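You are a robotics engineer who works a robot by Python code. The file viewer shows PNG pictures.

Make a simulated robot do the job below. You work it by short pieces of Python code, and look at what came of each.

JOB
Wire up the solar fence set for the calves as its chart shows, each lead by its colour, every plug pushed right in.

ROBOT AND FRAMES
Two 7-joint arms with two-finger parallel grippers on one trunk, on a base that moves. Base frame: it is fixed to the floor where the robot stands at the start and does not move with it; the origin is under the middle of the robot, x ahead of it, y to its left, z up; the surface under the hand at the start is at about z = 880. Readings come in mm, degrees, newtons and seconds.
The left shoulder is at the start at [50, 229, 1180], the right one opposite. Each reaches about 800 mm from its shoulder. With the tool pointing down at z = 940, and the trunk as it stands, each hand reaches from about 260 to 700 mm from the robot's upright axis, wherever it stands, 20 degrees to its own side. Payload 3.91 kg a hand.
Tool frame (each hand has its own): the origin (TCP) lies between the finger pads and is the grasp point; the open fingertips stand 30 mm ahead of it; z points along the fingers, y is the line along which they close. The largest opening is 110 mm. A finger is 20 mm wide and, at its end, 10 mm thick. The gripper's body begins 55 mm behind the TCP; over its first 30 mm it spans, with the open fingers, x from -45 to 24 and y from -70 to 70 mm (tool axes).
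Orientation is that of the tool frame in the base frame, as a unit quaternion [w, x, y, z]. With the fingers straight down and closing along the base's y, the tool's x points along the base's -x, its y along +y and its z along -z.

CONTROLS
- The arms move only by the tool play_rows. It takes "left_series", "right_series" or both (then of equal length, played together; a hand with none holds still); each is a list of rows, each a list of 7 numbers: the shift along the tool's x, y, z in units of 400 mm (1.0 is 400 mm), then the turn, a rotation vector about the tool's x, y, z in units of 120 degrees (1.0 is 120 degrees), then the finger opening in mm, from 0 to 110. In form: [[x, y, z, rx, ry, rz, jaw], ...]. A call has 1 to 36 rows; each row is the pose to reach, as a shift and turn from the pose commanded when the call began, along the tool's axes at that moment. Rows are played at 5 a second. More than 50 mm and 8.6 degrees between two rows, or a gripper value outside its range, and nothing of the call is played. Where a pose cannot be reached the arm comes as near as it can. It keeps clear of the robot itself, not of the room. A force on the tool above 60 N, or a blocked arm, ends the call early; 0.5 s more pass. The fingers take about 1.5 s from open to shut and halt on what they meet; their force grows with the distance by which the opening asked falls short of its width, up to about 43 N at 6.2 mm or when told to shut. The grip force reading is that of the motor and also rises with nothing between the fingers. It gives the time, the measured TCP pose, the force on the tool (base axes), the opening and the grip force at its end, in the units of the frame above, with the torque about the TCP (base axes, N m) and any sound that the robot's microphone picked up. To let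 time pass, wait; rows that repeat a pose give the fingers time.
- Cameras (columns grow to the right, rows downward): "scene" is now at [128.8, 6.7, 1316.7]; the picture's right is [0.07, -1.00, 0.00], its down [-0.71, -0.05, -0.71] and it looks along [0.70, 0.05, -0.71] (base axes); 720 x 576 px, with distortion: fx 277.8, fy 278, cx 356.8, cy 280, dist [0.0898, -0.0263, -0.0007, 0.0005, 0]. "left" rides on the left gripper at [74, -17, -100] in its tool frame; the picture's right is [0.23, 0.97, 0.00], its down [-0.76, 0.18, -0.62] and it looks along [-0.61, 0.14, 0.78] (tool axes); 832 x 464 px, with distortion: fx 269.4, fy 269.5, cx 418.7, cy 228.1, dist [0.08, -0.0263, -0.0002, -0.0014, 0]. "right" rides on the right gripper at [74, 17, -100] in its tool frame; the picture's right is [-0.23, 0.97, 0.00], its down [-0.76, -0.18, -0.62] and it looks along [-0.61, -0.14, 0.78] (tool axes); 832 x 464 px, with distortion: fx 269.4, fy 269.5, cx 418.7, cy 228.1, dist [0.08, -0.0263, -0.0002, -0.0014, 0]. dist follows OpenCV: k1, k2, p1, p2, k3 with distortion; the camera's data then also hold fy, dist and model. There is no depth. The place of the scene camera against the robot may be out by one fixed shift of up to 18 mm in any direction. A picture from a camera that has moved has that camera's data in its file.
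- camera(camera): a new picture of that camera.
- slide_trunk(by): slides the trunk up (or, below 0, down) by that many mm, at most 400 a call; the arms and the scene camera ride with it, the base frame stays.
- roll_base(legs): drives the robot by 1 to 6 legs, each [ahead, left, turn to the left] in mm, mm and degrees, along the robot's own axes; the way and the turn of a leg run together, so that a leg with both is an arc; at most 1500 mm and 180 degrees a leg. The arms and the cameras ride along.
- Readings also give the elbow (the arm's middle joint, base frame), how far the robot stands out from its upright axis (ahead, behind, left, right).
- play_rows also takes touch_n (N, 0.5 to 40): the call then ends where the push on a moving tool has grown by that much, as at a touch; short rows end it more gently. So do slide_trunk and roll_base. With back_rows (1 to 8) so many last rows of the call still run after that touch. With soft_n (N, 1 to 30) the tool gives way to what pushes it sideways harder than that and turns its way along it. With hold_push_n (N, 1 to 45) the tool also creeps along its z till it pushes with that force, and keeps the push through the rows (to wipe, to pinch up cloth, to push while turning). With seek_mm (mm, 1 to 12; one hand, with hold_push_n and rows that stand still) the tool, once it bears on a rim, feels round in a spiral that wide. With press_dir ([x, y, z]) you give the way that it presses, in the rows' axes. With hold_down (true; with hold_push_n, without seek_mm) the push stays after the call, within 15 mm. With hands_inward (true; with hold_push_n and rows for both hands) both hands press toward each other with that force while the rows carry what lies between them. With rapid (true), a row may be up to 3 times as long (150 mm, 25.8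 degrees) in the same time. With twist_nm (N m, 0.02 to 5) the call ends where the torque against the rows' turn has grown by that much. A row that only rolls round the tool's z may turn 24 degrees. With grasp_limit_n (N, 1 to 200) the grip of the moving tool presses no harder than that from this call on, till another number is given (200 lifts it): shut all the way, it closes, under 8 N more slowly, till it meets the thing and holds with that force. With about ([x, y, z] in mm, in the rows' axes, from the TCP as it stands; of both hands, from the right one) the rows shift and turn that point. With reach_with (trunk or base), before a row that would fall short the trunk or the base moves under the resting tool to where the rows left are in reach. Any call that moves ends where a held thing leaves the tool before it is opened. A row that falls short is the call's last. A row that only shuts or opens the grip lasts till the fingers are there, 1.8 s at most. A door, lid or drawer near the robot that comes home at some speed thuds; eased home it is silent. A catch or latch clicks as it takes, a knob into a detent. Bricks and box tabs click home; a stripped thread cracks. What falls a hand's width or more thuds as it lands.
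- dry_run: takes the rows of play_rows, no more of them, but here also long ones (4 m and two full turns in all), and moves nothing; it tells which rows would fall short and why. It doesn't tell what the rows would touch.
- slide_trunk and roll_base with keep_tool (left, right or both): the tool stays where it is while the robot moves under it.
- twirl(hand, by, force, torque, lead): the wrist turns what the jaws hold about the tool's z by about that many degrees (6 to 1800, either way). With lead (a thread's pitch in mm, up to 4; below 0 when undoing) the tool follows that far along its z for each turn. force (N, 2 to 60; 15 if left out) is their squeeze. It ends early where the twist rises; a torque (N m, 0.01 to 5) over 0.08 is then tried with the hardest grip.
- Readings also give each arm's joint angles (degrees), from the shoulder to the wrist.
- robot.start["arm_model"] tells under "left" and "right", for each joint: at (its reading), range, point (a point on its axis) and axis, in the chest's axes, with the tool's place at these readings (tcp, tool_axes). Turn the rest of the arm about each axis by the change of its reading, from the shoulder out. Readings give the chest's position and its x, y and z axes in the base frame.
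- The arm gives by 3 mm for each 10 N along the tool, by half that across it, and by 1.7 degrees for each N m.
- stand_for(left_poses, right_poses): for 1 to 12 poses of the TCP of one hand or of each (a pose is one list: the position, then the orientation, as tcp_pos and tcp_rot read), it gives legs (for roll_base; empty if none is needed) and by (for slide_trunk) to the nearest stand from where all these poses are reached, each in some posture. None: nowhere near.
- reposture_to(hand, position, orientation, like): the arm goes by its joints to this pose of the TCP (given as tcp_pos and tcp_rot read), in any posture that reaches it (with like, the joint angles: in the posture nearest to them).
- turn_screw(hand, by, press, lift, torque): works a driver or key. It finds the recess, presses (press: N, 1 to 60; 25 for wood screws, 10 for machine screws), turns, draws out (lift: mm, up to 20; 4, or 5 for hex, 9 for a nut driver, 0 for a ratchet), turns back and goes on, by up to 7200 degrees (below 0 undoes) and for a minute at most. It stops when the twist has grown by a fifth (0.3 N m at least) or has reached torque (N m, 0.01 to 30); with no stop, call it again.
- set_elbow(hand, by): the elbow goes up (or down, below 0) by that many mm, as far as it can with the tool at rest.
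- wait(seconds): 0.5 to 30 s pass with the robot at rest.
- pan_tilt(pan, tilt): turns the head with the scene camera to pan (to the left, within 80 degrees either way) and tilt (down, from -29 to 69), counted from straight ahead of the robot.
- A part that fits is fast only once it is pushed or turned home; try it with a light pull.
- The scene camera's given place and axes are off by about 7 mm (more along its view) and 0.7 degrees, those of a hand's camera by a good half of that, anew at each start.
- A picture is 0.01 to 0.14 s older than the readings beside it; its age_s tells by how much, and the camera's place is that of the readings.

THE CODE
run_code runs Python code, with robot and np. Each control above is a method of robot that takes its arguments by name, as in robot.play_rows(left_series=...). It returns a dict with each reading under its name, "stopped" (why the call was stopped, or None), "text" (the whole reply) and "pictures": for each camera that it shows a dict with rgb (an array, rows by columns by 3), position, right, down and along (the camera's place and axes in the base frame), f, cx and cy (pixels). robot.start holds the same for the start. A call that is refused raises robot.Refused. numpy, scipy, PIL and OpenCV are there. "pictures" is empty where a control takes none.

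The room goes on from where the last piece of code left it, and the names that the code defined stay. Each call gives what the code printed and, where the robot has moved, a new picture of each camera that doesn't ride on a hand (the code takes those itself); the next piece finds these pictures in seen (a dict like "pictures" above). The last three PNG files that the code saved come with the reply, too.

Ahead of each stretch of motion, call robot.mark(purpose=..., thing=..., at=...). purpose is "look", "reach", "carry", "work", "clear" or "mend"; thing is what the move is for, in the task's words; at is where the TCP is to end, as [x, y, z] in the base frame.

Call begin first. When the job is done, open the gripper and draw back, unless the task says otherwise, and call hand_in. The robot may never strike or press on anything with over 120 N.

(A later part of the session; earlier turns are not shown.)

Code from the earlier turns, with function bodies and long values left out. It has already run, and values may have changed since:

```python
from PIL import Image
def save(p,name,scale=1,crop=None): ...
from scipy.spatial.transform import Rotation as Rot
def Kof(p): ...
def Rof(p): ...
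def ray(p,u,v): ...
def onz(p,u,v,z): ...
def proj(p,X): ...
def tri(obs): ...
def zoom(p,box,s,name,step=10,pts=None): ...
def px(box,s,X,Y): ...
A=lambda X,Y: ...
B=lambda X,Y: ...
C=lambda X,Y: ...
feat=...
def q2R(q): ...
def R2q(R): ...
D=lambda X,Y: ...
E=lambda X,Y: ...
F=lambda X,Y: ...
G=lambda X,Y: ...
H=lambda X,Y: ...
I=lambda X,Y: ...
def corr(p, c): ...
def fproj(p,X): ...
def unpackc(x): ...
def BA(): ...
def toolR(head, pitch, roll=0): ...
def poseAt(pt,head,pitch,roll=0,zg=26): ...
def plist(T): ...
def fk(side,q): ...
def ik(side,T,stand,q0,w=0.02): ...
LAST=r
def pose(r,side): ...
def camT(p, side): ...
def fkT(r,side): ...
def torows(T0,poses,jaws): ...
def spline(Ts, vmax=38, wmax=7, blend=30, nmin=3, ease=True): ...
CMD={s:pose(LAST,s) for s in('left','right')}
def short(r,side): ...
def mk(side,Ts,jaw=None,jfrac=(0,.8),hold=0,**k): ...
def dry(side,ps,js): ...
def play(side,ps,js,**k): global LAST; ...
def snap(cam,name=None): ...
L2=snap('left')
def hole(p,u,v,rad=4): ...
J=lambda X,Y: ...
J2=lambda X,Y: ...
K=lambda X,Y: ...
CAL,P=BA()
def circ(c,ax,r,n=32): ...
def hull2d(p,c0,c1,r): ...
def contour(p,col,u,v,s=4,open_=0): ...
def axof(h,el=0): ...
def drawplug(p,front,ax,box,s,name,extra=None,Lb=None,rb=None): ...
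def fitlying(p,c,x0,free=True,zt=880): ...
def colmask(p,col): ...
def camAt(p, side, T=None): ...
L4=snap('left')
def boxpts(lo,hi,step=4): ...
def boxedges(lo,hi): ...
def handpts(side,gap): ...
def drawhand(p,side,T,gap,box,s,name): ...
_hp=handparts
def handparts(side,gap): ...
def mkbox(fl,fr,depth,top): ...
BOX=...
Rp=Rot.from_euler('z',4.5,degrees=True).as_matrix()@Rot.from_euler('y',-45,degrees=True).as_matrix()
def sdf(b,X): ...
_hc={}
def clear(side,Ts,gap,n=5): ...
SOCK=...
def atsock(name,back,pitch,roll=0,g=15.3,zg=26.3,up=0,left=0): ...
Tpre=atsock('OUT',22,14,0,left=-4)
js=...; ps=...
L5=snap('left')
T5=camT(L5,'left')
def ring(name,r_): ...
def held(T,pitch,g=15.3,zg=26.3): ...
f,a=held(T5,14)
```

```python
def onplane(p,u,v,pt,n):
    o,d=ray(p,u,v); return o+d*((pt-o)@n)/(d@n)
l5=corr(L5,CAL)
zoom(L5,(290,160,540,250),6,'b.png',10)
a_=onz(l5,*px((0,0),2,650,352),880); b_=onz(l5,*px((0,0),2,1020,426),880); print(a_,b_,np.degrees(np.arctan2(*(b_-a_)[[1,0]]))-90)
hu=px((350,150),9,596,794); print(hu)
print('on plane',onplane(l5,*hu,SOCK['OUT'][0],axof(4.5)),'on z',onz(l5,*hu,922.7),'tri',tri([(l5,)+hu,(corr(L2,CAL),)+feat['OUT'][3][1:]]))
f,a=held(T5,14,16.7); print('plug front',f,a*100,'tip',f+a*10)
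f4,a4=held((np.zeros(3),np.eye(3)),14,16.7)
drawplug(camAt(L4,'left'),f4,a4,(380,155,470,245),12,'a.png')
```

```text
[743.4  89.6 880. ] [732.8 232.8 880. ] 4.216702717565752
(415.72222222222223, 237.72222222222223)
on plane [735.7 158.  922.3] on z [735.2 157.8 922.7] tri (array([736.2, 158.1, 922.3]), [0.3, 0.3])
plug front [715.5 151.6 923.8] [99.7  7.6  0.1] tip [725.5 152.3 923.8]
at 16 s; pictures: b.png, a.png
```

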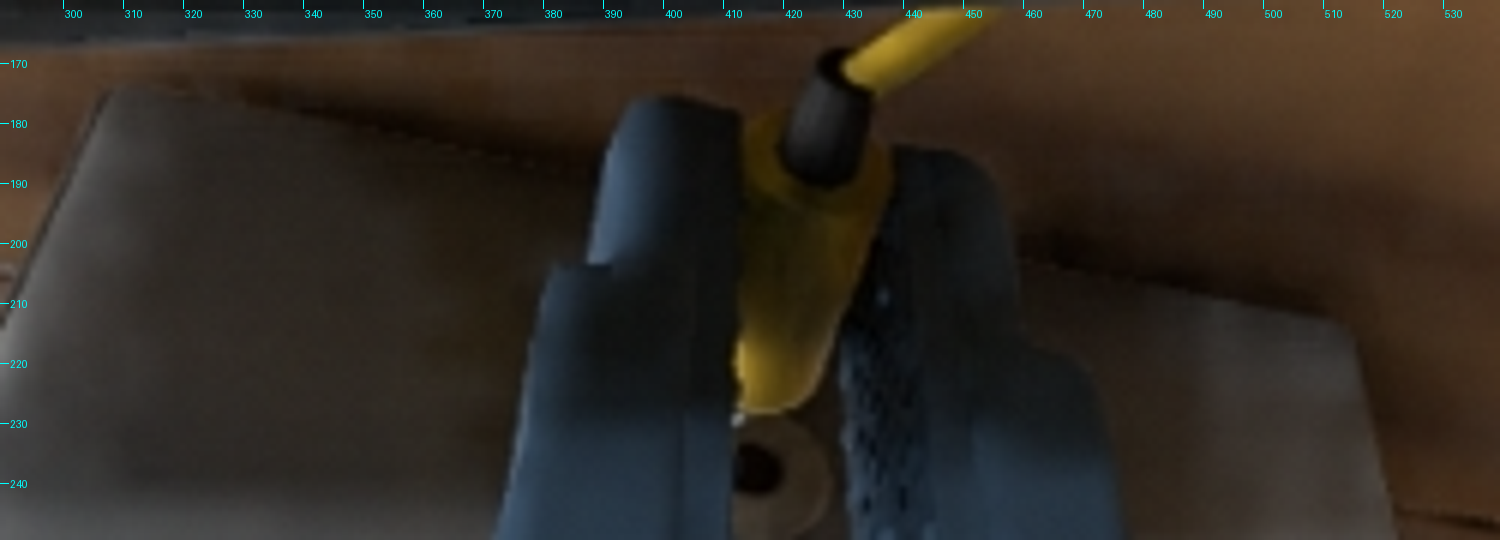

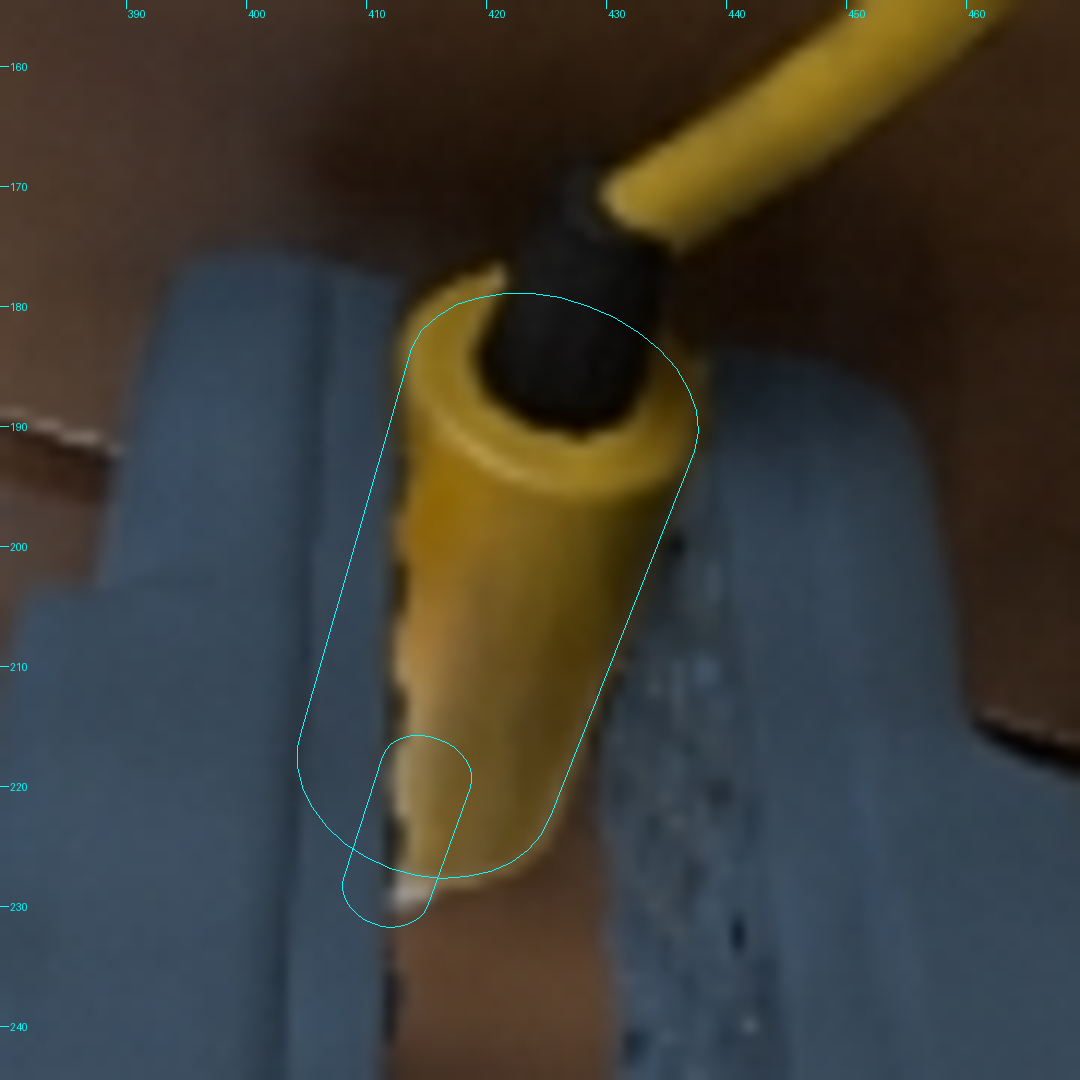

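```python
LB=27.5
def shifted(side,d): return (CMD[side][0]+np.array(d,float),CMD[side][1])
H5=np.array([735.8,158.0,922.4]); SOCK['OUT']=(H5,4.3); ax=axof(4.3)
tip=f+a*10; d=H5-tip; along=d@ax; lat=d-along*ax; print(along,lat)
robot.mark(purpose='work',thing='yellow plug into SOLAR OUT',at=[float(x) for x in T5[0]+d+ax*10])
ps=[shifted('left',lat*k+ax*t) for k,t in ((.5,2),(1,4.5),(1,7))]+[shifted('left',lat+ax*t) for t in np.arange(9,along+12.1,2)]
r=play('left',ps,[0]*len(ps),touch_n=6)
def report(side,name,pitch,g,zg=26.3,pic='a.png'):
    p=snap(side); T=camT(p,side); f,a=held(T,pitch,g,zg); s,h=SOCK[name]
    Tm=pose(LAST,side); fm,_=held(Tm,pitch,g,zg)
    print('body front to face: cam %.1f, tcp %.1f'%((s-f)@axof(h),(s-fm)@axof(h)),'left %.1f up %.1f'%((f-s)@axof(h+90),(f-s)[2]),'push %.1f'%(-np.array(LAST[side+'_ft_force'])@axof(h)))
    box=(370,150,480,260) if side=='left' else (355,150,465,260)
    drawplug(corr(p,CAL),f,a,box,10,pic,extra=[ring(name,3),ring(name,9)])
    return p,T
L6,T6=report('left','OUT',14,16.7)
```

```text
10.711868103751076 [-0.4  4.9 -1.4]
t 17.6 stopped: stopped in row 7 (left hand): the force on the tool changed by as much as was asked; the commanded pose now lies on the row's line, as far along as the tool got | pos [700.5, 154.8, 950.6] F [-1.8, 0.2, 2.9] T [0.02, -0.09, 0.0] gap 12.4 grip 43.2 q [86.5, 8.8, -94.0, 43.2, 82.5, -73.0, 37.5] elbow [391.2, 290.4, 1162.9] chest [43.5, 15.8, 1182.9]
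    left joints allow a turn about the tool's z of: [210.0, -130.0]
    stops so far: 1
    stopped in row 7 (left hand): the force on the tool changed by as much as was asked; the commanded pose now lies on the row's line, as far along as the tool got
    err to aim [-12.6  -2.6   3.8] [ 0.  -0.1 -0.1]
body front to face: cam 11.9, tcp 12.3 left -0.3 up 2.1 push 1.8
at 18 s; pictures: scene, a.png
```

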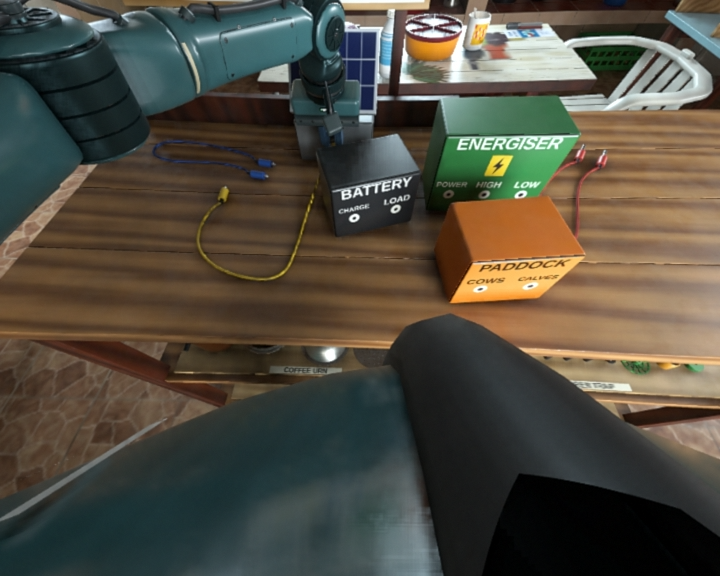

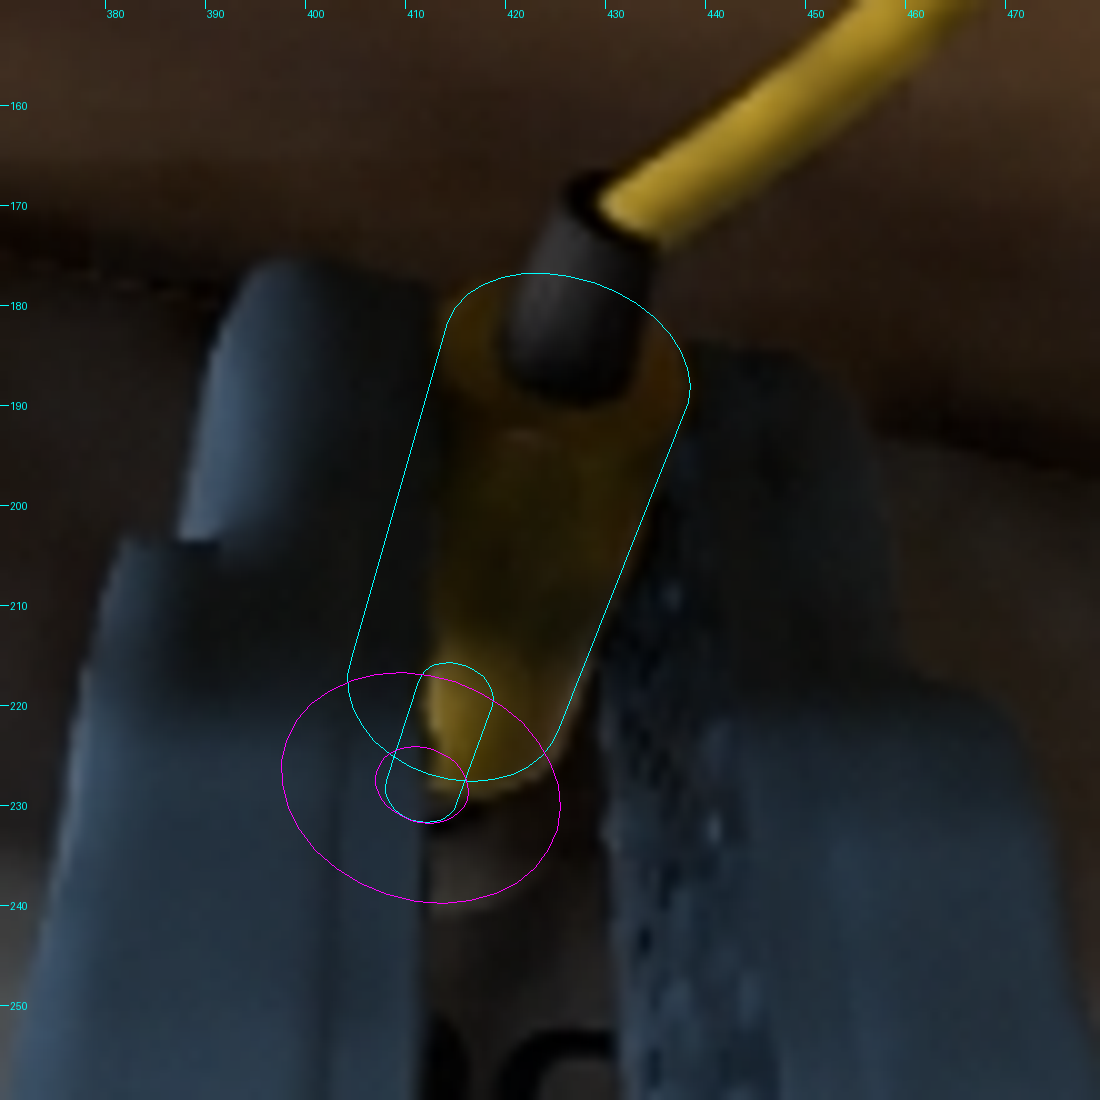

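```python
r=robot.wait(seconds=1); short(r,'left'); LAST=r
def avg(cam,n=6):
    ps_=[snap(cam) for i in range(n)]; p=dict(ps_[-1]); p['rgb']=np.mean([q['rgb'] for q in ps_],0).astype(np.uint8); return p
def bright(p,g=.55): q=dict(p); q['rgb']=(255*(p['rgb']/255.)**g).astype(np.uint8); return q
L6=avg('left'); R3=avg('right')
zoom(bright(L5),(390,160,450,255),12,'a.png',5); zoom(bright(L6),(390,160,450,255),12,'b.png',5)
Image.fromarray(np.hstack([np.array(Image.open('a.png')),np.array(Image.open('b.png'))])).save('a.png')
zoom(bright(R3),(760,190,832,280),12,'b.png',5)
```

```text
t 18.6 stopped: None | pos [700.5, 154.8, 950.5] F [-1.6, 0.2, 1.9] T [0.0, -0.05, 0.05] gap 12.4 grip 43.2 q [86.5, 8.8, -94.0, 43.2, 82.5, -73.0, 37.6] elbow [391.2, 290.4, 1162.9] chest [43.5, 16.0, 1182.9]
    left_mean force: [-1.86, 0.42, 2.81]
    right_mean force: [0.16, 0.29, 0.02]
    stops so far: 1
at 19 s; pictures: scene, a.png, b.png
```

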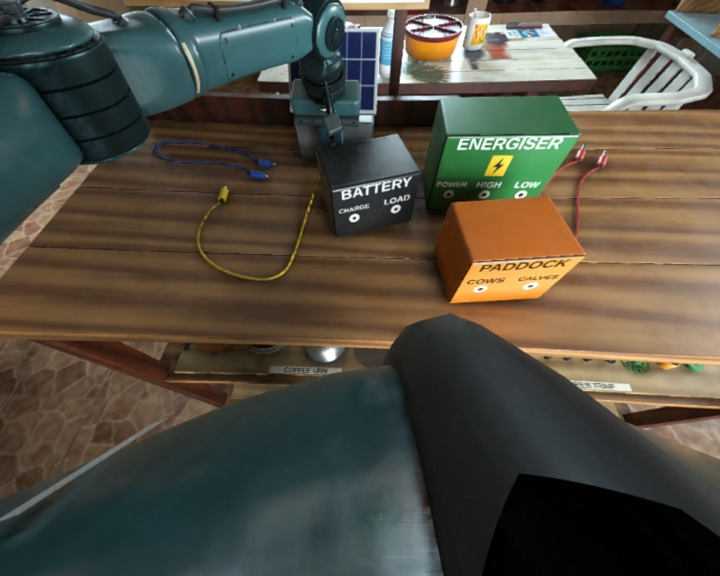

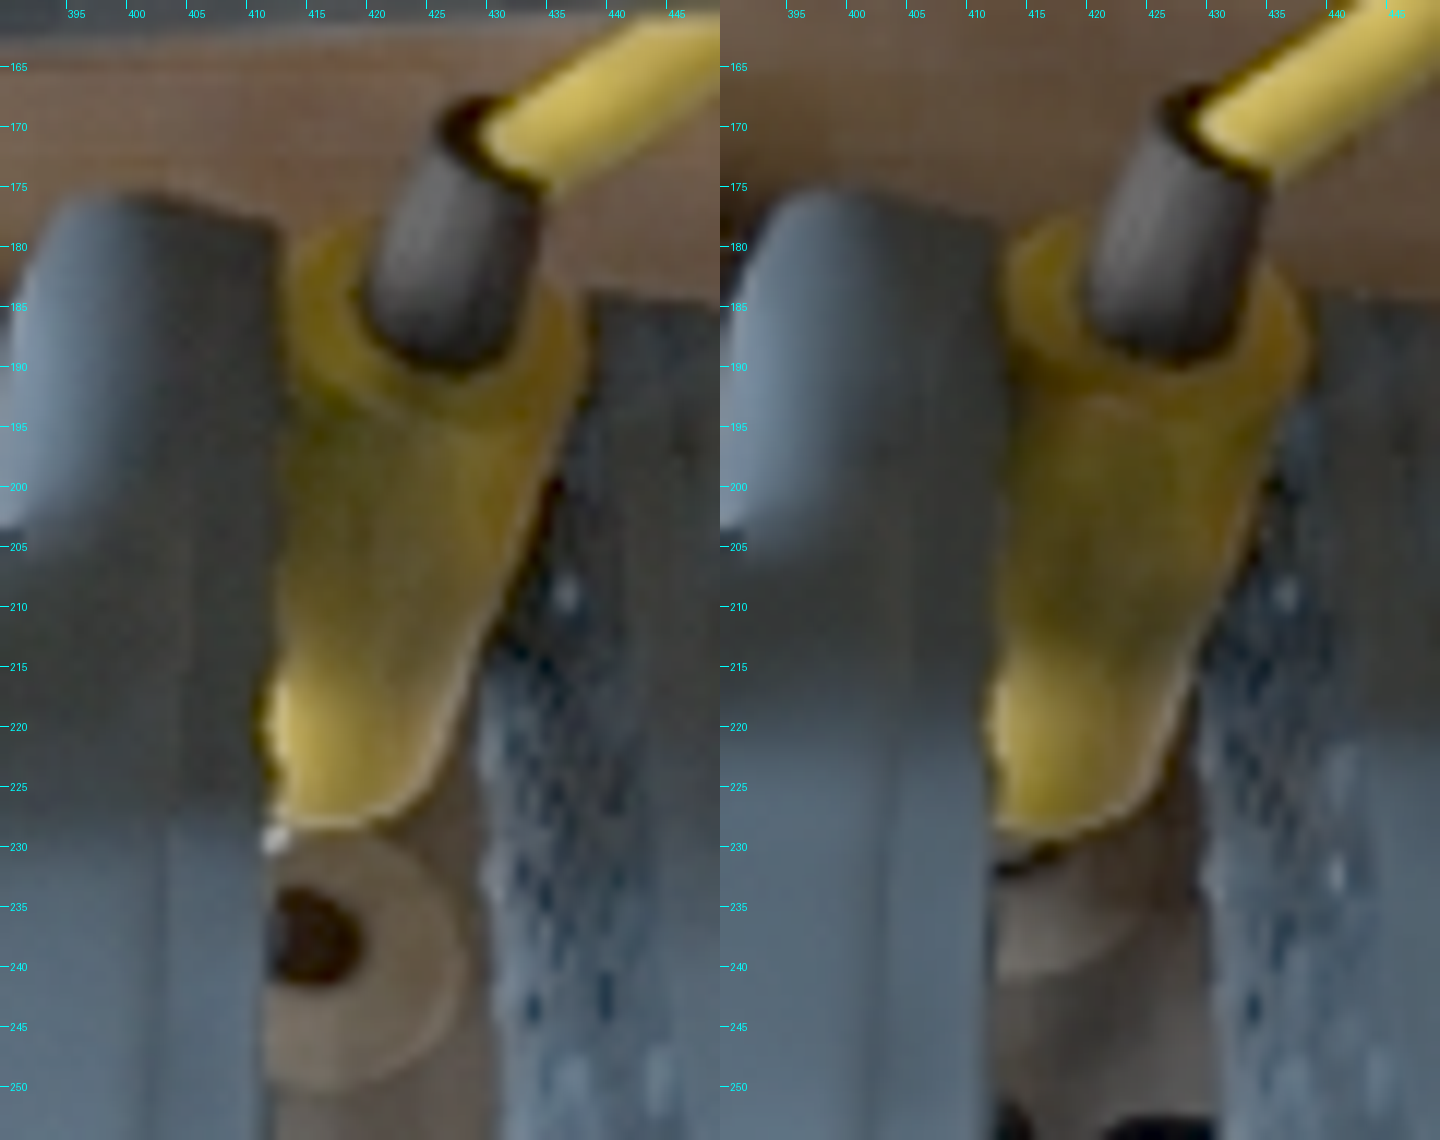

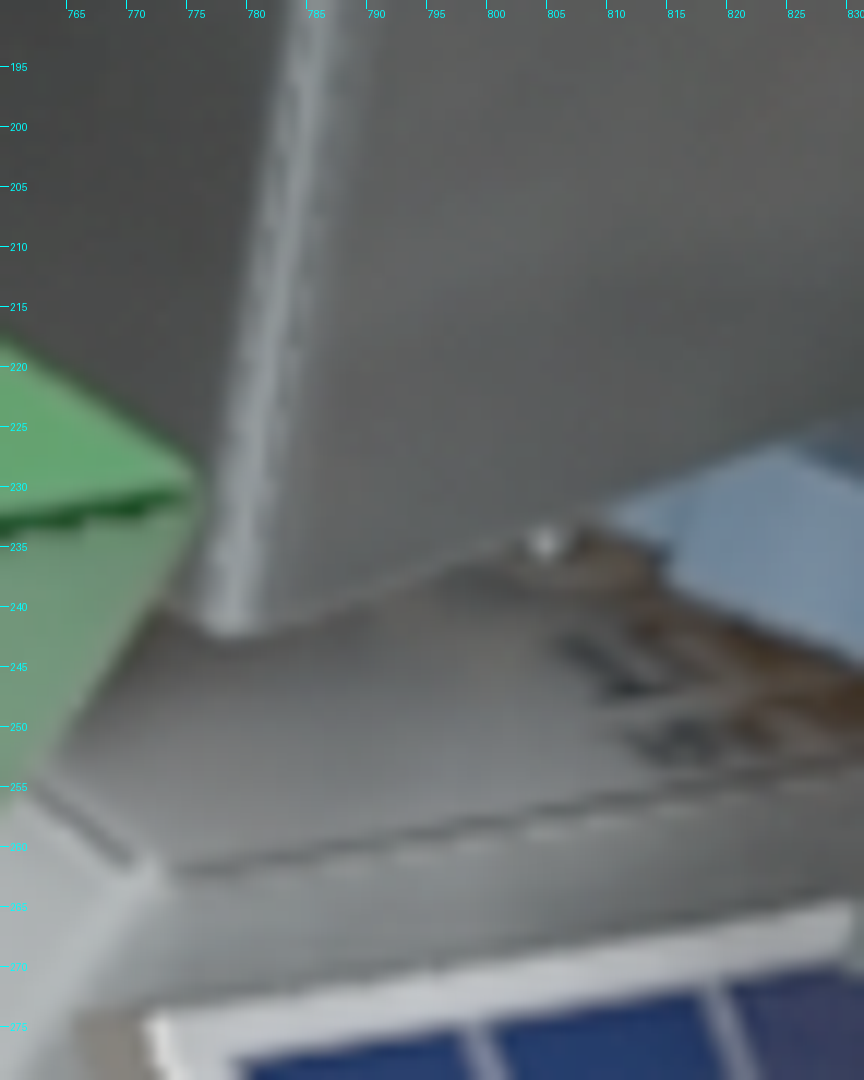

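```python
robot.mark(purpose='work',thing='yellow plug into SOLAR OUT',at=[float(x) for x in CMD['left'][0]+ax*9])
ps=[shifted('left',np.array([0,0,1.2])+ax*t) for t in np.arange(1,15.1,1.4)]
r=play('left',ps,[0]*len(ps),touch_n=14)
L7,T7=report('left','OUT',14,16.7)
zoom(bright(avg('left')),(390,160,450,255),12,'b.png',5)
```

```text
t 21.5 stopped: stopped in row 11 (left hand): the force on the tool changed by as much as was asked; the commanded pose now lies on the row's line, as far along as the tool got | pos [709.5, 155.1, 950.1] F [-2.6, 0.3, 3.0] T [0.03, 0.02, 0.0] gap 12.4 grip 42.9 q [86.1, 5.1, -92.9, 35.3, 83.1, -73.7, 32.9] elbow [390.9, 270.7, 1160.4] chest [43.6, 15.8, 1182.9]
    left joints allow a turn about the tool's z of: [200.0, -140.0]
    heard: snap
    stops so far: 1
    stopped in row 11 (left hand): the force on the tool changed by as much as was asked; the commanded pose now lies on the row's line, as far along as the tool got
    err to aim [-6.  -0.8 -1.7] [-0.   0.7 -0.1]
body front to face: cam 1.9, tcp 3.6 left -0.5 up 1.1 push 2.6
at 22 s; pictures: scene, a.png, b.png
```

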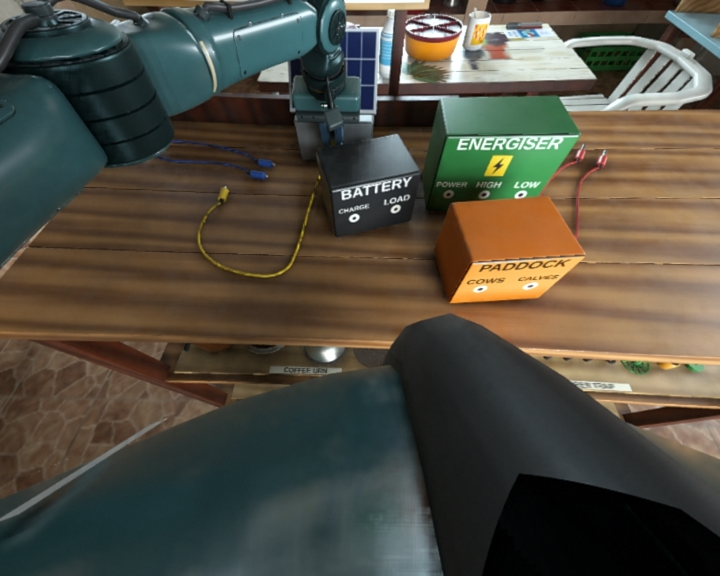

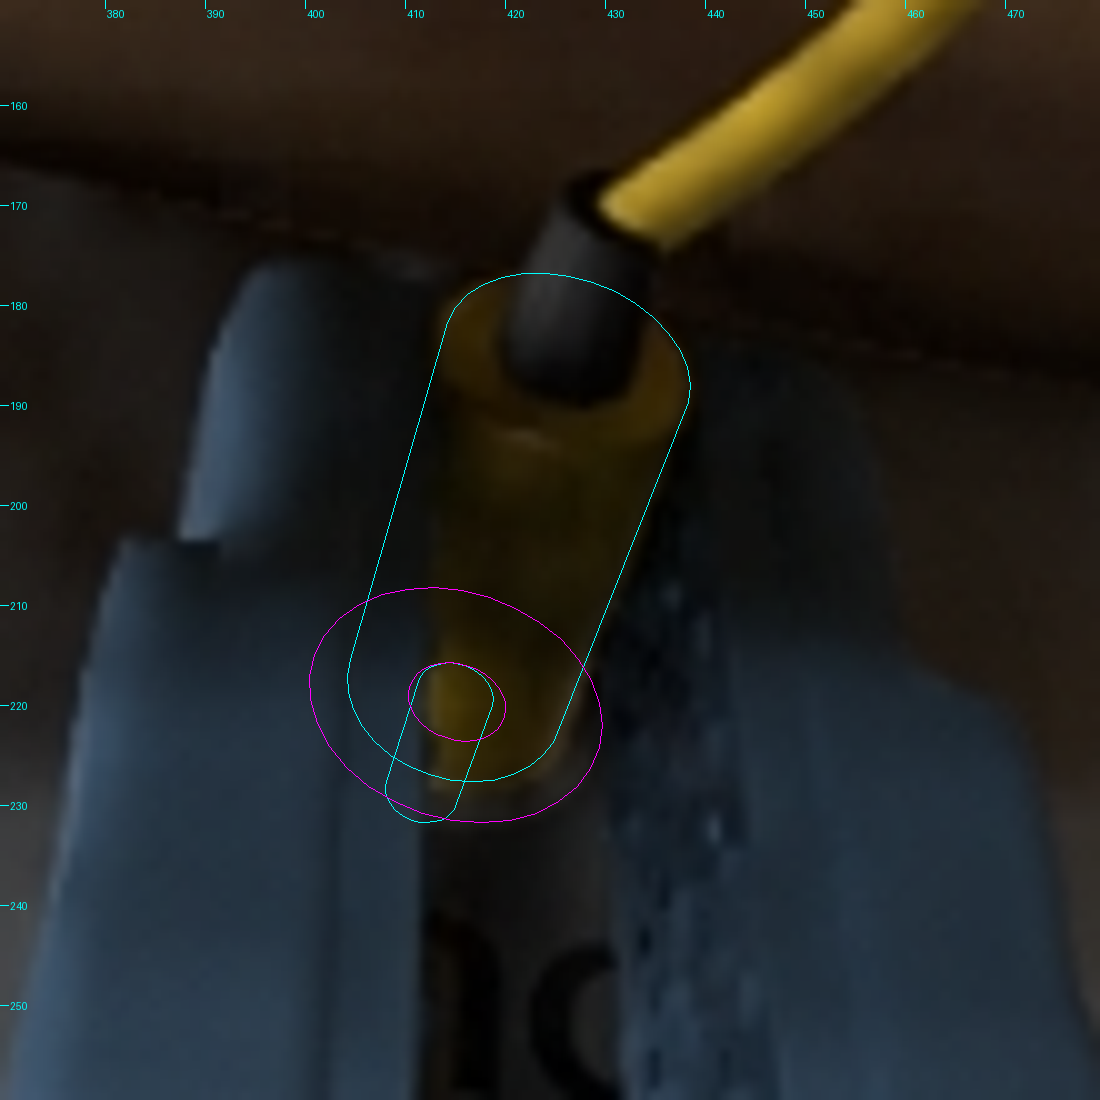

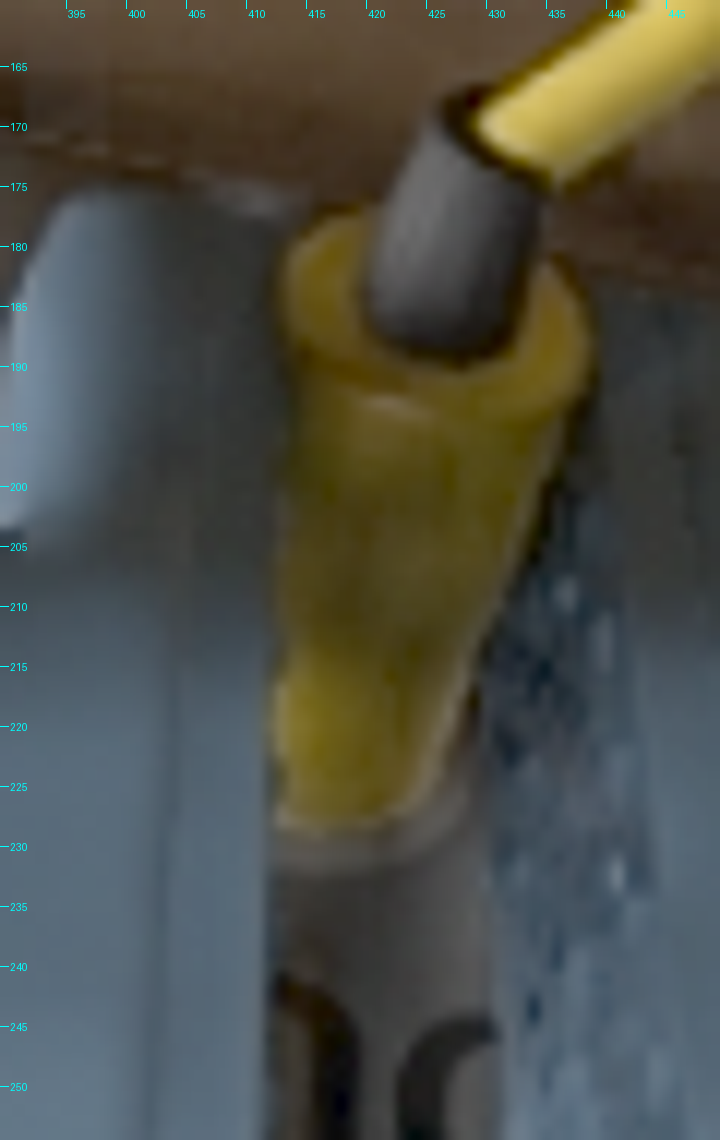

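```python
robot.mark(purpose='work',thing='yellow plug in SOLAR OUT, light pull',at=[float(x) for x in CMD['left'][0]-ax*1.5])
T_=shifted('left',-ax*1.6+[0,0,0.6])
r=play('left',[shifted('left',-ax*.8+[0,0,.4]),T_,T_,T_],[0]*4)
zoom(bright(avg('left')),(390,160,450,255),12,'b.png',5)
```

```text
t 22.7 stopped: None | pos [709.1, 155.2, 949.7] F [4.0, -2.1, 0.0] T [-0.06, -0.09, -0.08] gap 12.4 grip 42.9 q [86.2, 6.4, -93.1, 37.9, 82.5, -73.0, 34.3] elbow [390.5, 277.5, 1160.8] chest [44.5, 15.8, 1182.9]
    left_mean force: [1.44, -2.11, 1.72]
    right_mean force: [0.06, 0.0, -0.06]
    left joints allow a turn about the tool's z of: [200.0, -140.0]
    stops so far: 1
    err to aim [ 1.2  0.2 -1. ] [ 0.  -0.7 -0.1]
at 23 s; pictures: scene, b.png
```

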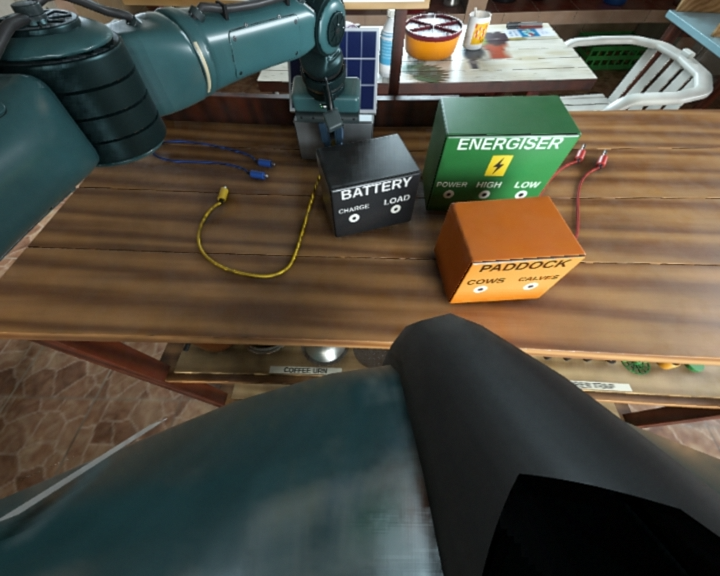

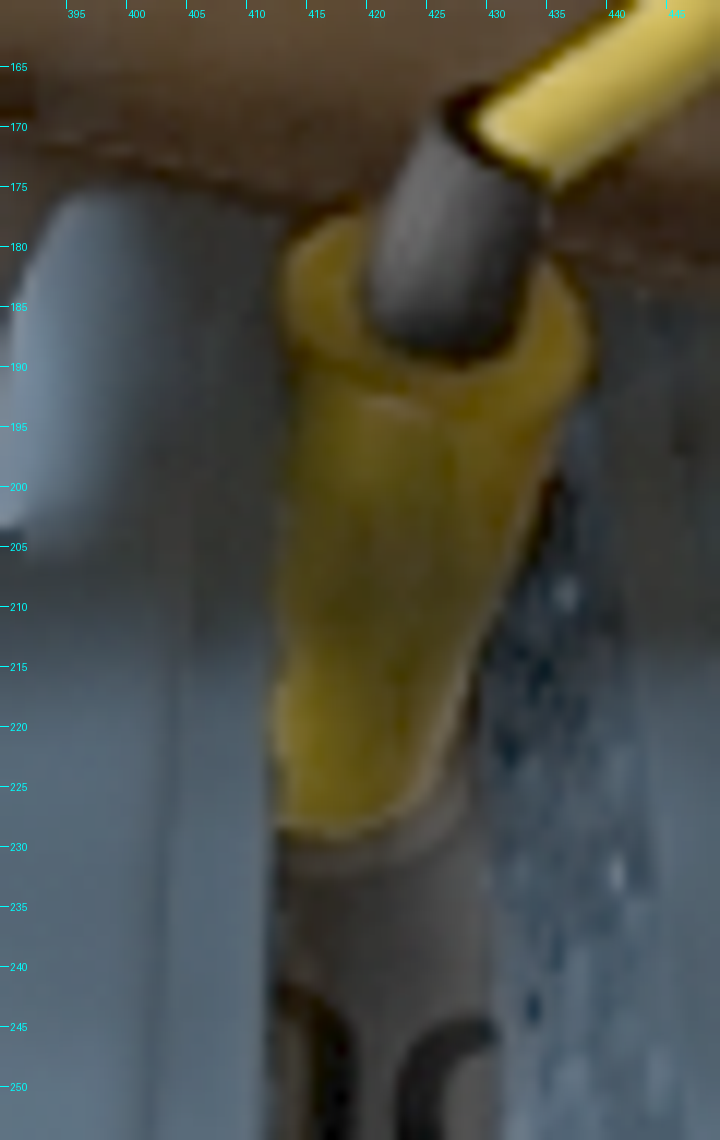

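```python
S6=snap('scene'); 
x,e=fitlying(corr(S6,CAL),contour(S6,'yellow',224,193),[604,366,13.6],free=False); print(x,e)
drawplug(corr(S6,CAL),[604.7,365.8,886.5],axof(13.6),(190,160,270,220),10,'a.png')
robot.mark(purpose='clear',thing='yellow plug in SOLAR OUT',at=[float(x) for x in CMD['left'][0]+[0,0,45]])
T_=shifted('left',ax*.6)
r=play('left',[T_],[33])
Th=poseAt(np.array([604.7,365.8,886.5+45])-axof(13.6)*16,13.6,14,zg=26.3)
ps,js=mk('left',[shifted('left',-ax*6+[0,0,55]),(Th[0]+[15,-35,35],Th[1]),Th],vmax=36,blend=25)
clear('left',ps,33,6)
robot.mark(purpose='reach',thing='yellow lead, second plug',at=[float(x) for x in Th[0]])
r=play('left',ps,js)
L8=avg('left',3); T8=camT(L8,'left'); print(T8[0]-Th[0])
drawplug(corr(L8,CAL),[604.7,365.8,886.5],axof(13.6),(360,100,490,230),9,'b.png')
zoom(L8,(0,0,832,464),2,'c.png',40)
```

```text
[601.2 363.6   8.3] 0.4146560870756275
t 23.7 stopped: None | pos [709.3, 156.4, 949.0] F [0.6, -0.8, -0.7] T [-0.02, 0.03, -0.02] gap 33.2 grip 0.0 q [86.1, 6.4, -93.1, 37.7, 82.4, -73.1, 34.6] elbow [390.5, 277.5, 1160.8] chest [44.0, 16.0, 1182.9]
    left joints allow a turn about the tool's z of: [200.0, -140.0]
    stops so far: 1
    err to aim [ 0.8  1.4 -1.7] [-0.  -0.5  0.3]
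f1-solar 12.2@0; f2-solar 12.2@0; f1u-solar 15.4@0; f2u-solar 15.4@0; f1u-panel 20.8@1; f1-panel 20.9@1
t 26.4 stopped: None | pos [581.6, 361.3, 956.0] F [0.4, 0.5, -0.5] T [-0.02, 0.03, -0.01] gap 33.2 grip 0.1 q [87.9, 53.1, -94.5, 88.1, 78.3, -73.5, 47.8] elbow [274.1, 493.7, 1171.4] chest [45.4, 14.8, 1181.0]
    left joints allow a turn about the tool's z of: [220.0, -120.0]
    stops so far: 1
    err to aim [-1.4  0.8 -1. ] [-0.1 -0.6  0. ]
[-0.8  1.2 -1.4]
at 26 s; pictures: scene, a.png, b.png, c.png
```

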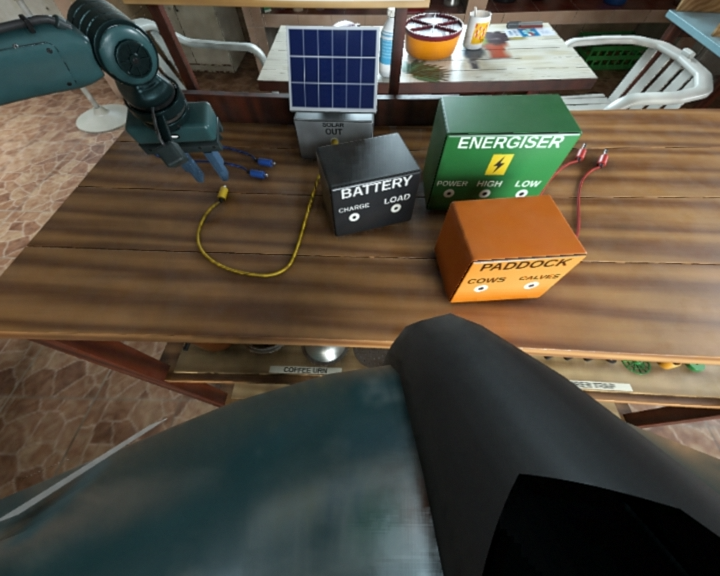

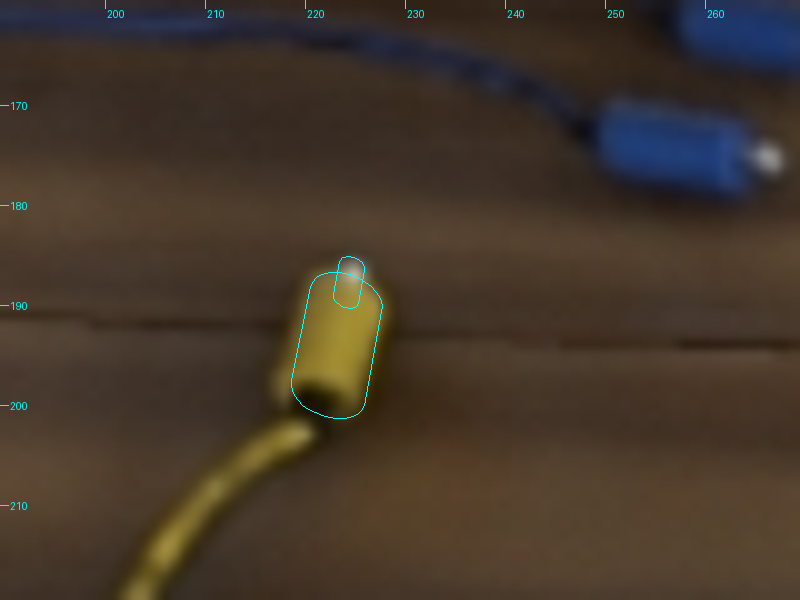

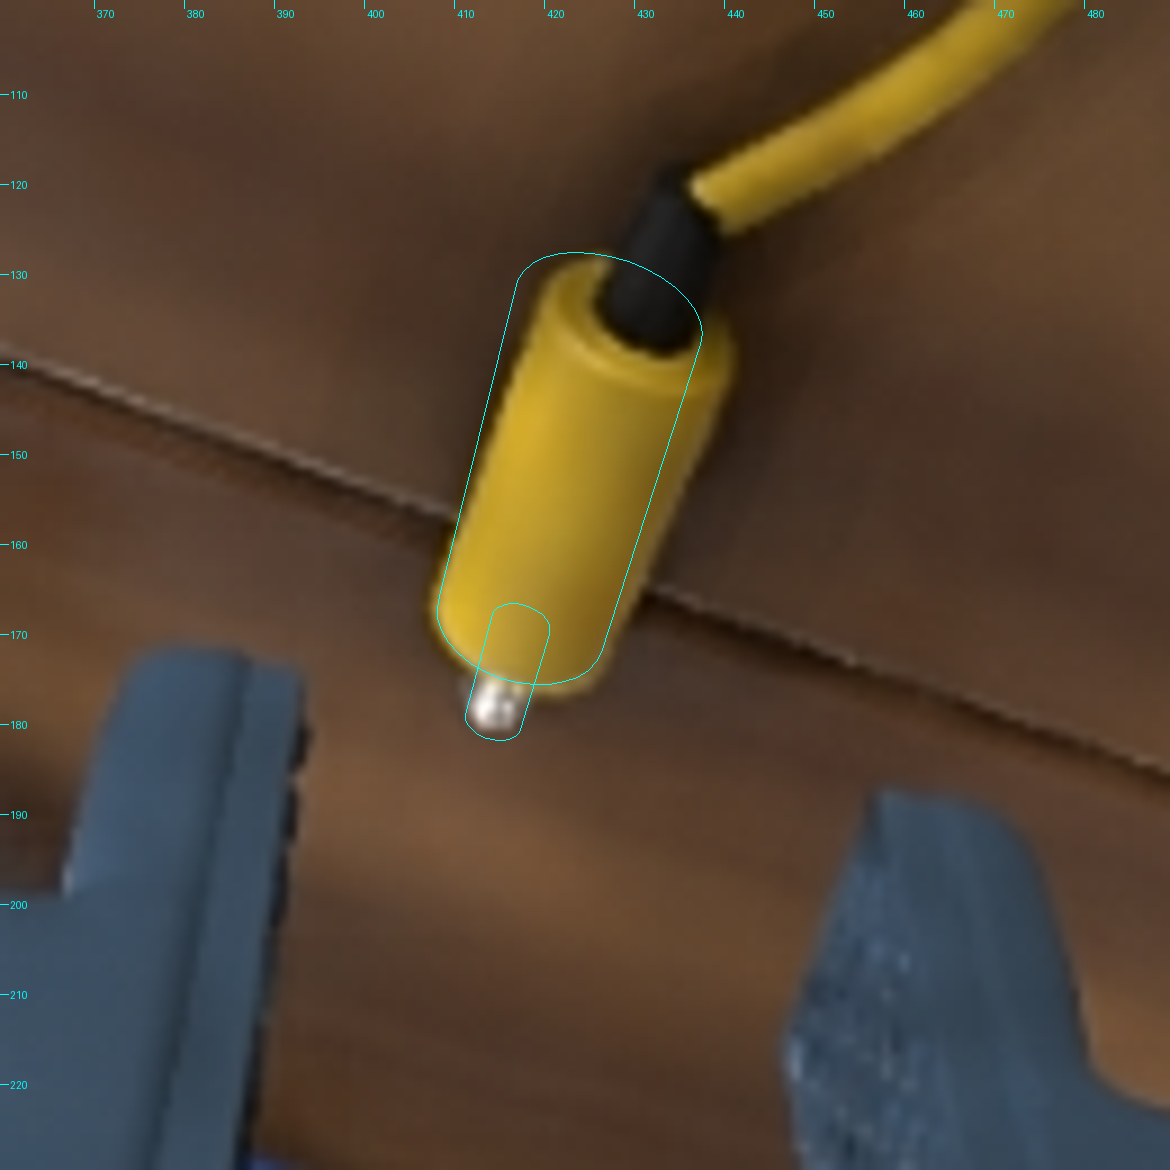

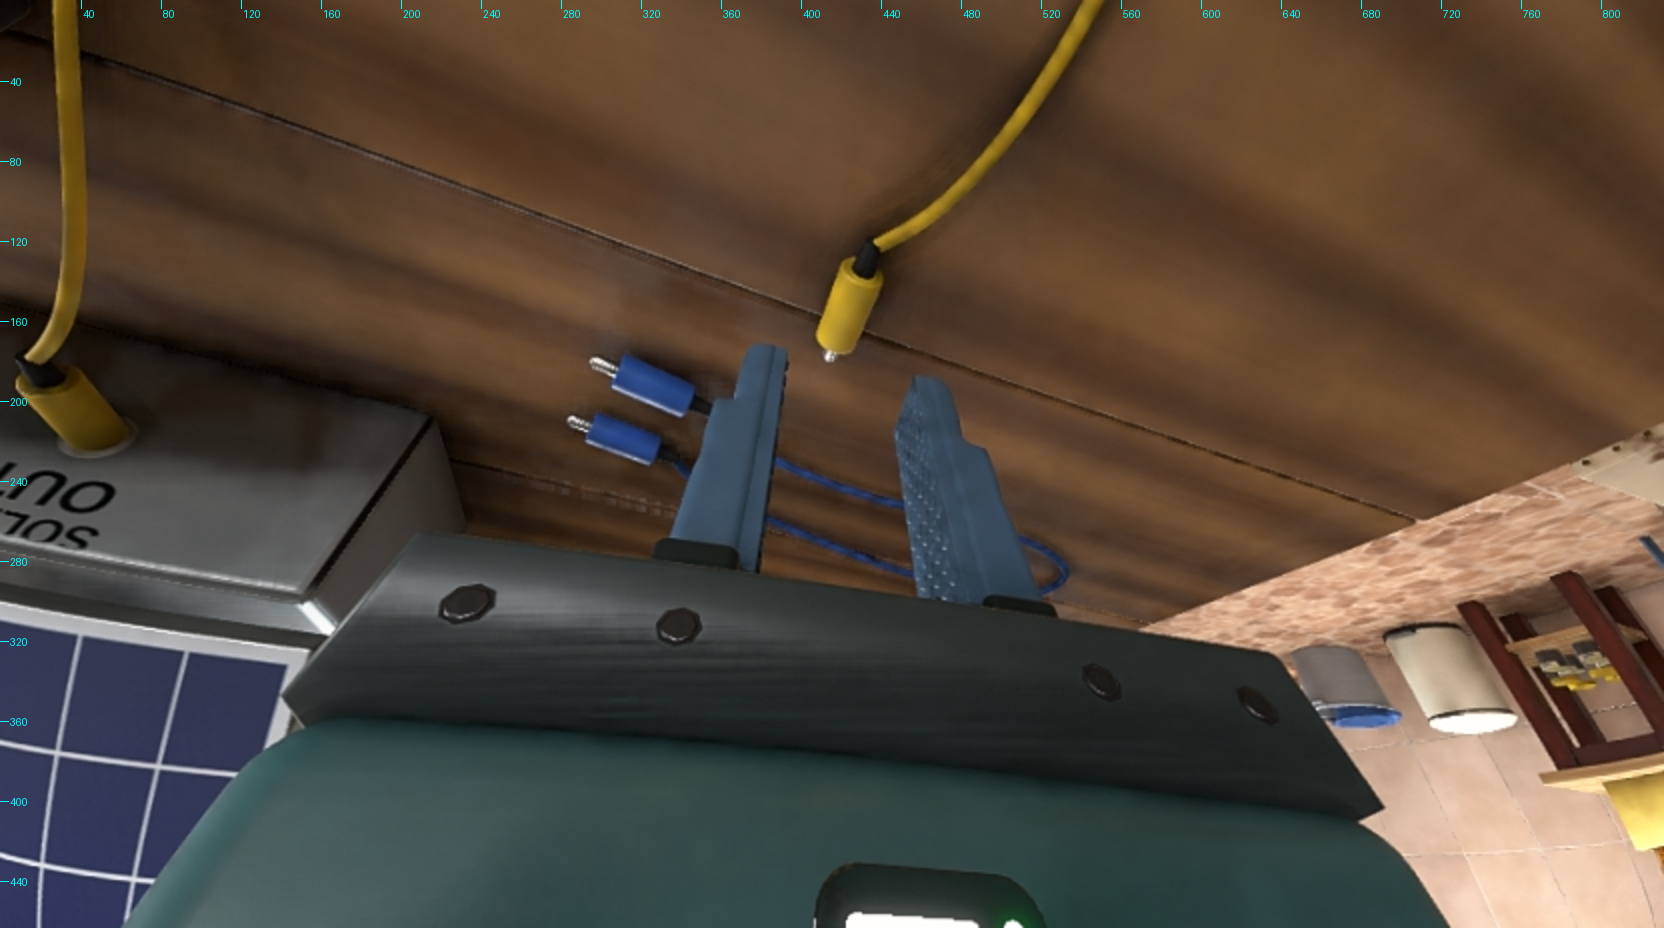

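```python
l8=corr(L8,CAL); LB=27; RB=6.5
x,e=fitlying(l8,contour(L8,'yellow',423,153),[604,366,10],free=False); print('y2',x,e)
xb1,e=fitlying(l8,contour(L8,'blue',326,193,open_=7),[658,303,-93],free=False); print('b1',xb1,e)
xb2,e=fitlying(l8,contour(L8,'blue',311,219,open_=7),[698,298,-93],free=False); print('b2',xb2,e)
drawplug(l8,[[q[0],q[1],886.5] for q in (x,xb1,xb2)],[axof(q[2]) for q in (x,xb1,xb2)],(270,110,460,250),7,'a.png')
CMD['left']=T8
Tg=poseAt(np.array([x[0],x[1],886.5])-axof(x[2])*16,x[2],14,zg=26.3)
robot.mark(purpose='reach',thing='yellow lead, second plug',at=[float(a) for a in Tg[0]])
ps,js=mk('left',[(Tg[0]+[0,0,4],Tg[1])],vmax=22); r=play('left',ps,js)
ps=[(Tg[0]+[0,0,4-1.5*i],Tg[1]) for i in range(1,8)]
r=play('left',ps,[33]*len(ps),touch_n=2.5)
L9=avg('left',3); T9=camT(L9,'left'); print(T9[0]-Tg[0], 'lowest corner',(T9[0]+T9[1]@[10,0,30])[2],(pose(r,'left')[0]+T9[1]@[10,0,30])[2])
x9,e=fitlying(corr(L9,CAL),contour(L9,'yellow',420,205),x,free=False); print(x9,e)
gp=T9[0]+T9[1]@[0,0,26.3]; d=np.array([x9[0],x9[1],886.5])-gp
print('front ahead of finger centre',d@axof(x[2]),'left',d@axof(x[2]+90))
drawplug(corr(L9,CAL),[x9[0],x9[1],886.5],axof(x9[2]),(360,150,480,260),9,'b.png')
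```

```text
y2 [605.1 365.3   8.3] 0.17819560708375093
b1 [658.1 302.  -93.9] 0.5213921258399168
b2 [698.6 297.2 -91.5] 0.4738025368392158
t 27.6 stopped: None | pos [584.3, 360.7, 913.6] F [0.0, -0.3, -0.6] T [-0.02, 0.04, 0.01] gap 33.2 grip 0.0 q [84.3, 51.7, -96.9, 85.3, 77.7, -67.9, 42.5] elbow [274.3, 489.0, 1160.7] chest [44.8, 15.1, 1182.8]
    left joints allow a turn about the tool's z of: [210.0, -130.0]
    stops so far: 1
    err to aim [ 1.3 -1.4 -2.4] [-0.   0.1  0.4]
t 29.0 stopped: stopped in row 5 (left hand): the force on the tool changed by as much as was asked; the commanded pose now lies on the row's line, as far along as the tool got | pos [584.6, 362.6, 911.7] F [0.0, 0.7, -0.2] T [0.0, -0.01, 0.01] gap 33.2 grip 0.1 q [83.9, 51.7, -96.7, 85.2, 77.6, -67.6, 42.4] elbow [274.7, 488.3, 1156.5] chest [44.7, 14.9, 1182.8]
    left joints allow a turn about the tool's z of: [210.0, -130.0]
    stops so far: 1
    stopped in row 5 (left hand): the force on the tool changed by as much as was asked; the commanded pose now lies on the row's line, as far along as the tool got
    err to aim [1.6 0.5 6.2] [-0.   0.1  0.4]
[ 1.2 -1.   0.2] lowest corner 880.7184530150686 880.1680633700859
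[604.7 364.9   8.4] 0.48425853698080346
front ahead of finger centre 14.436513239167686 left 0.6524397479953664
at 29 s; pictures: scene, a.png, b.png
```

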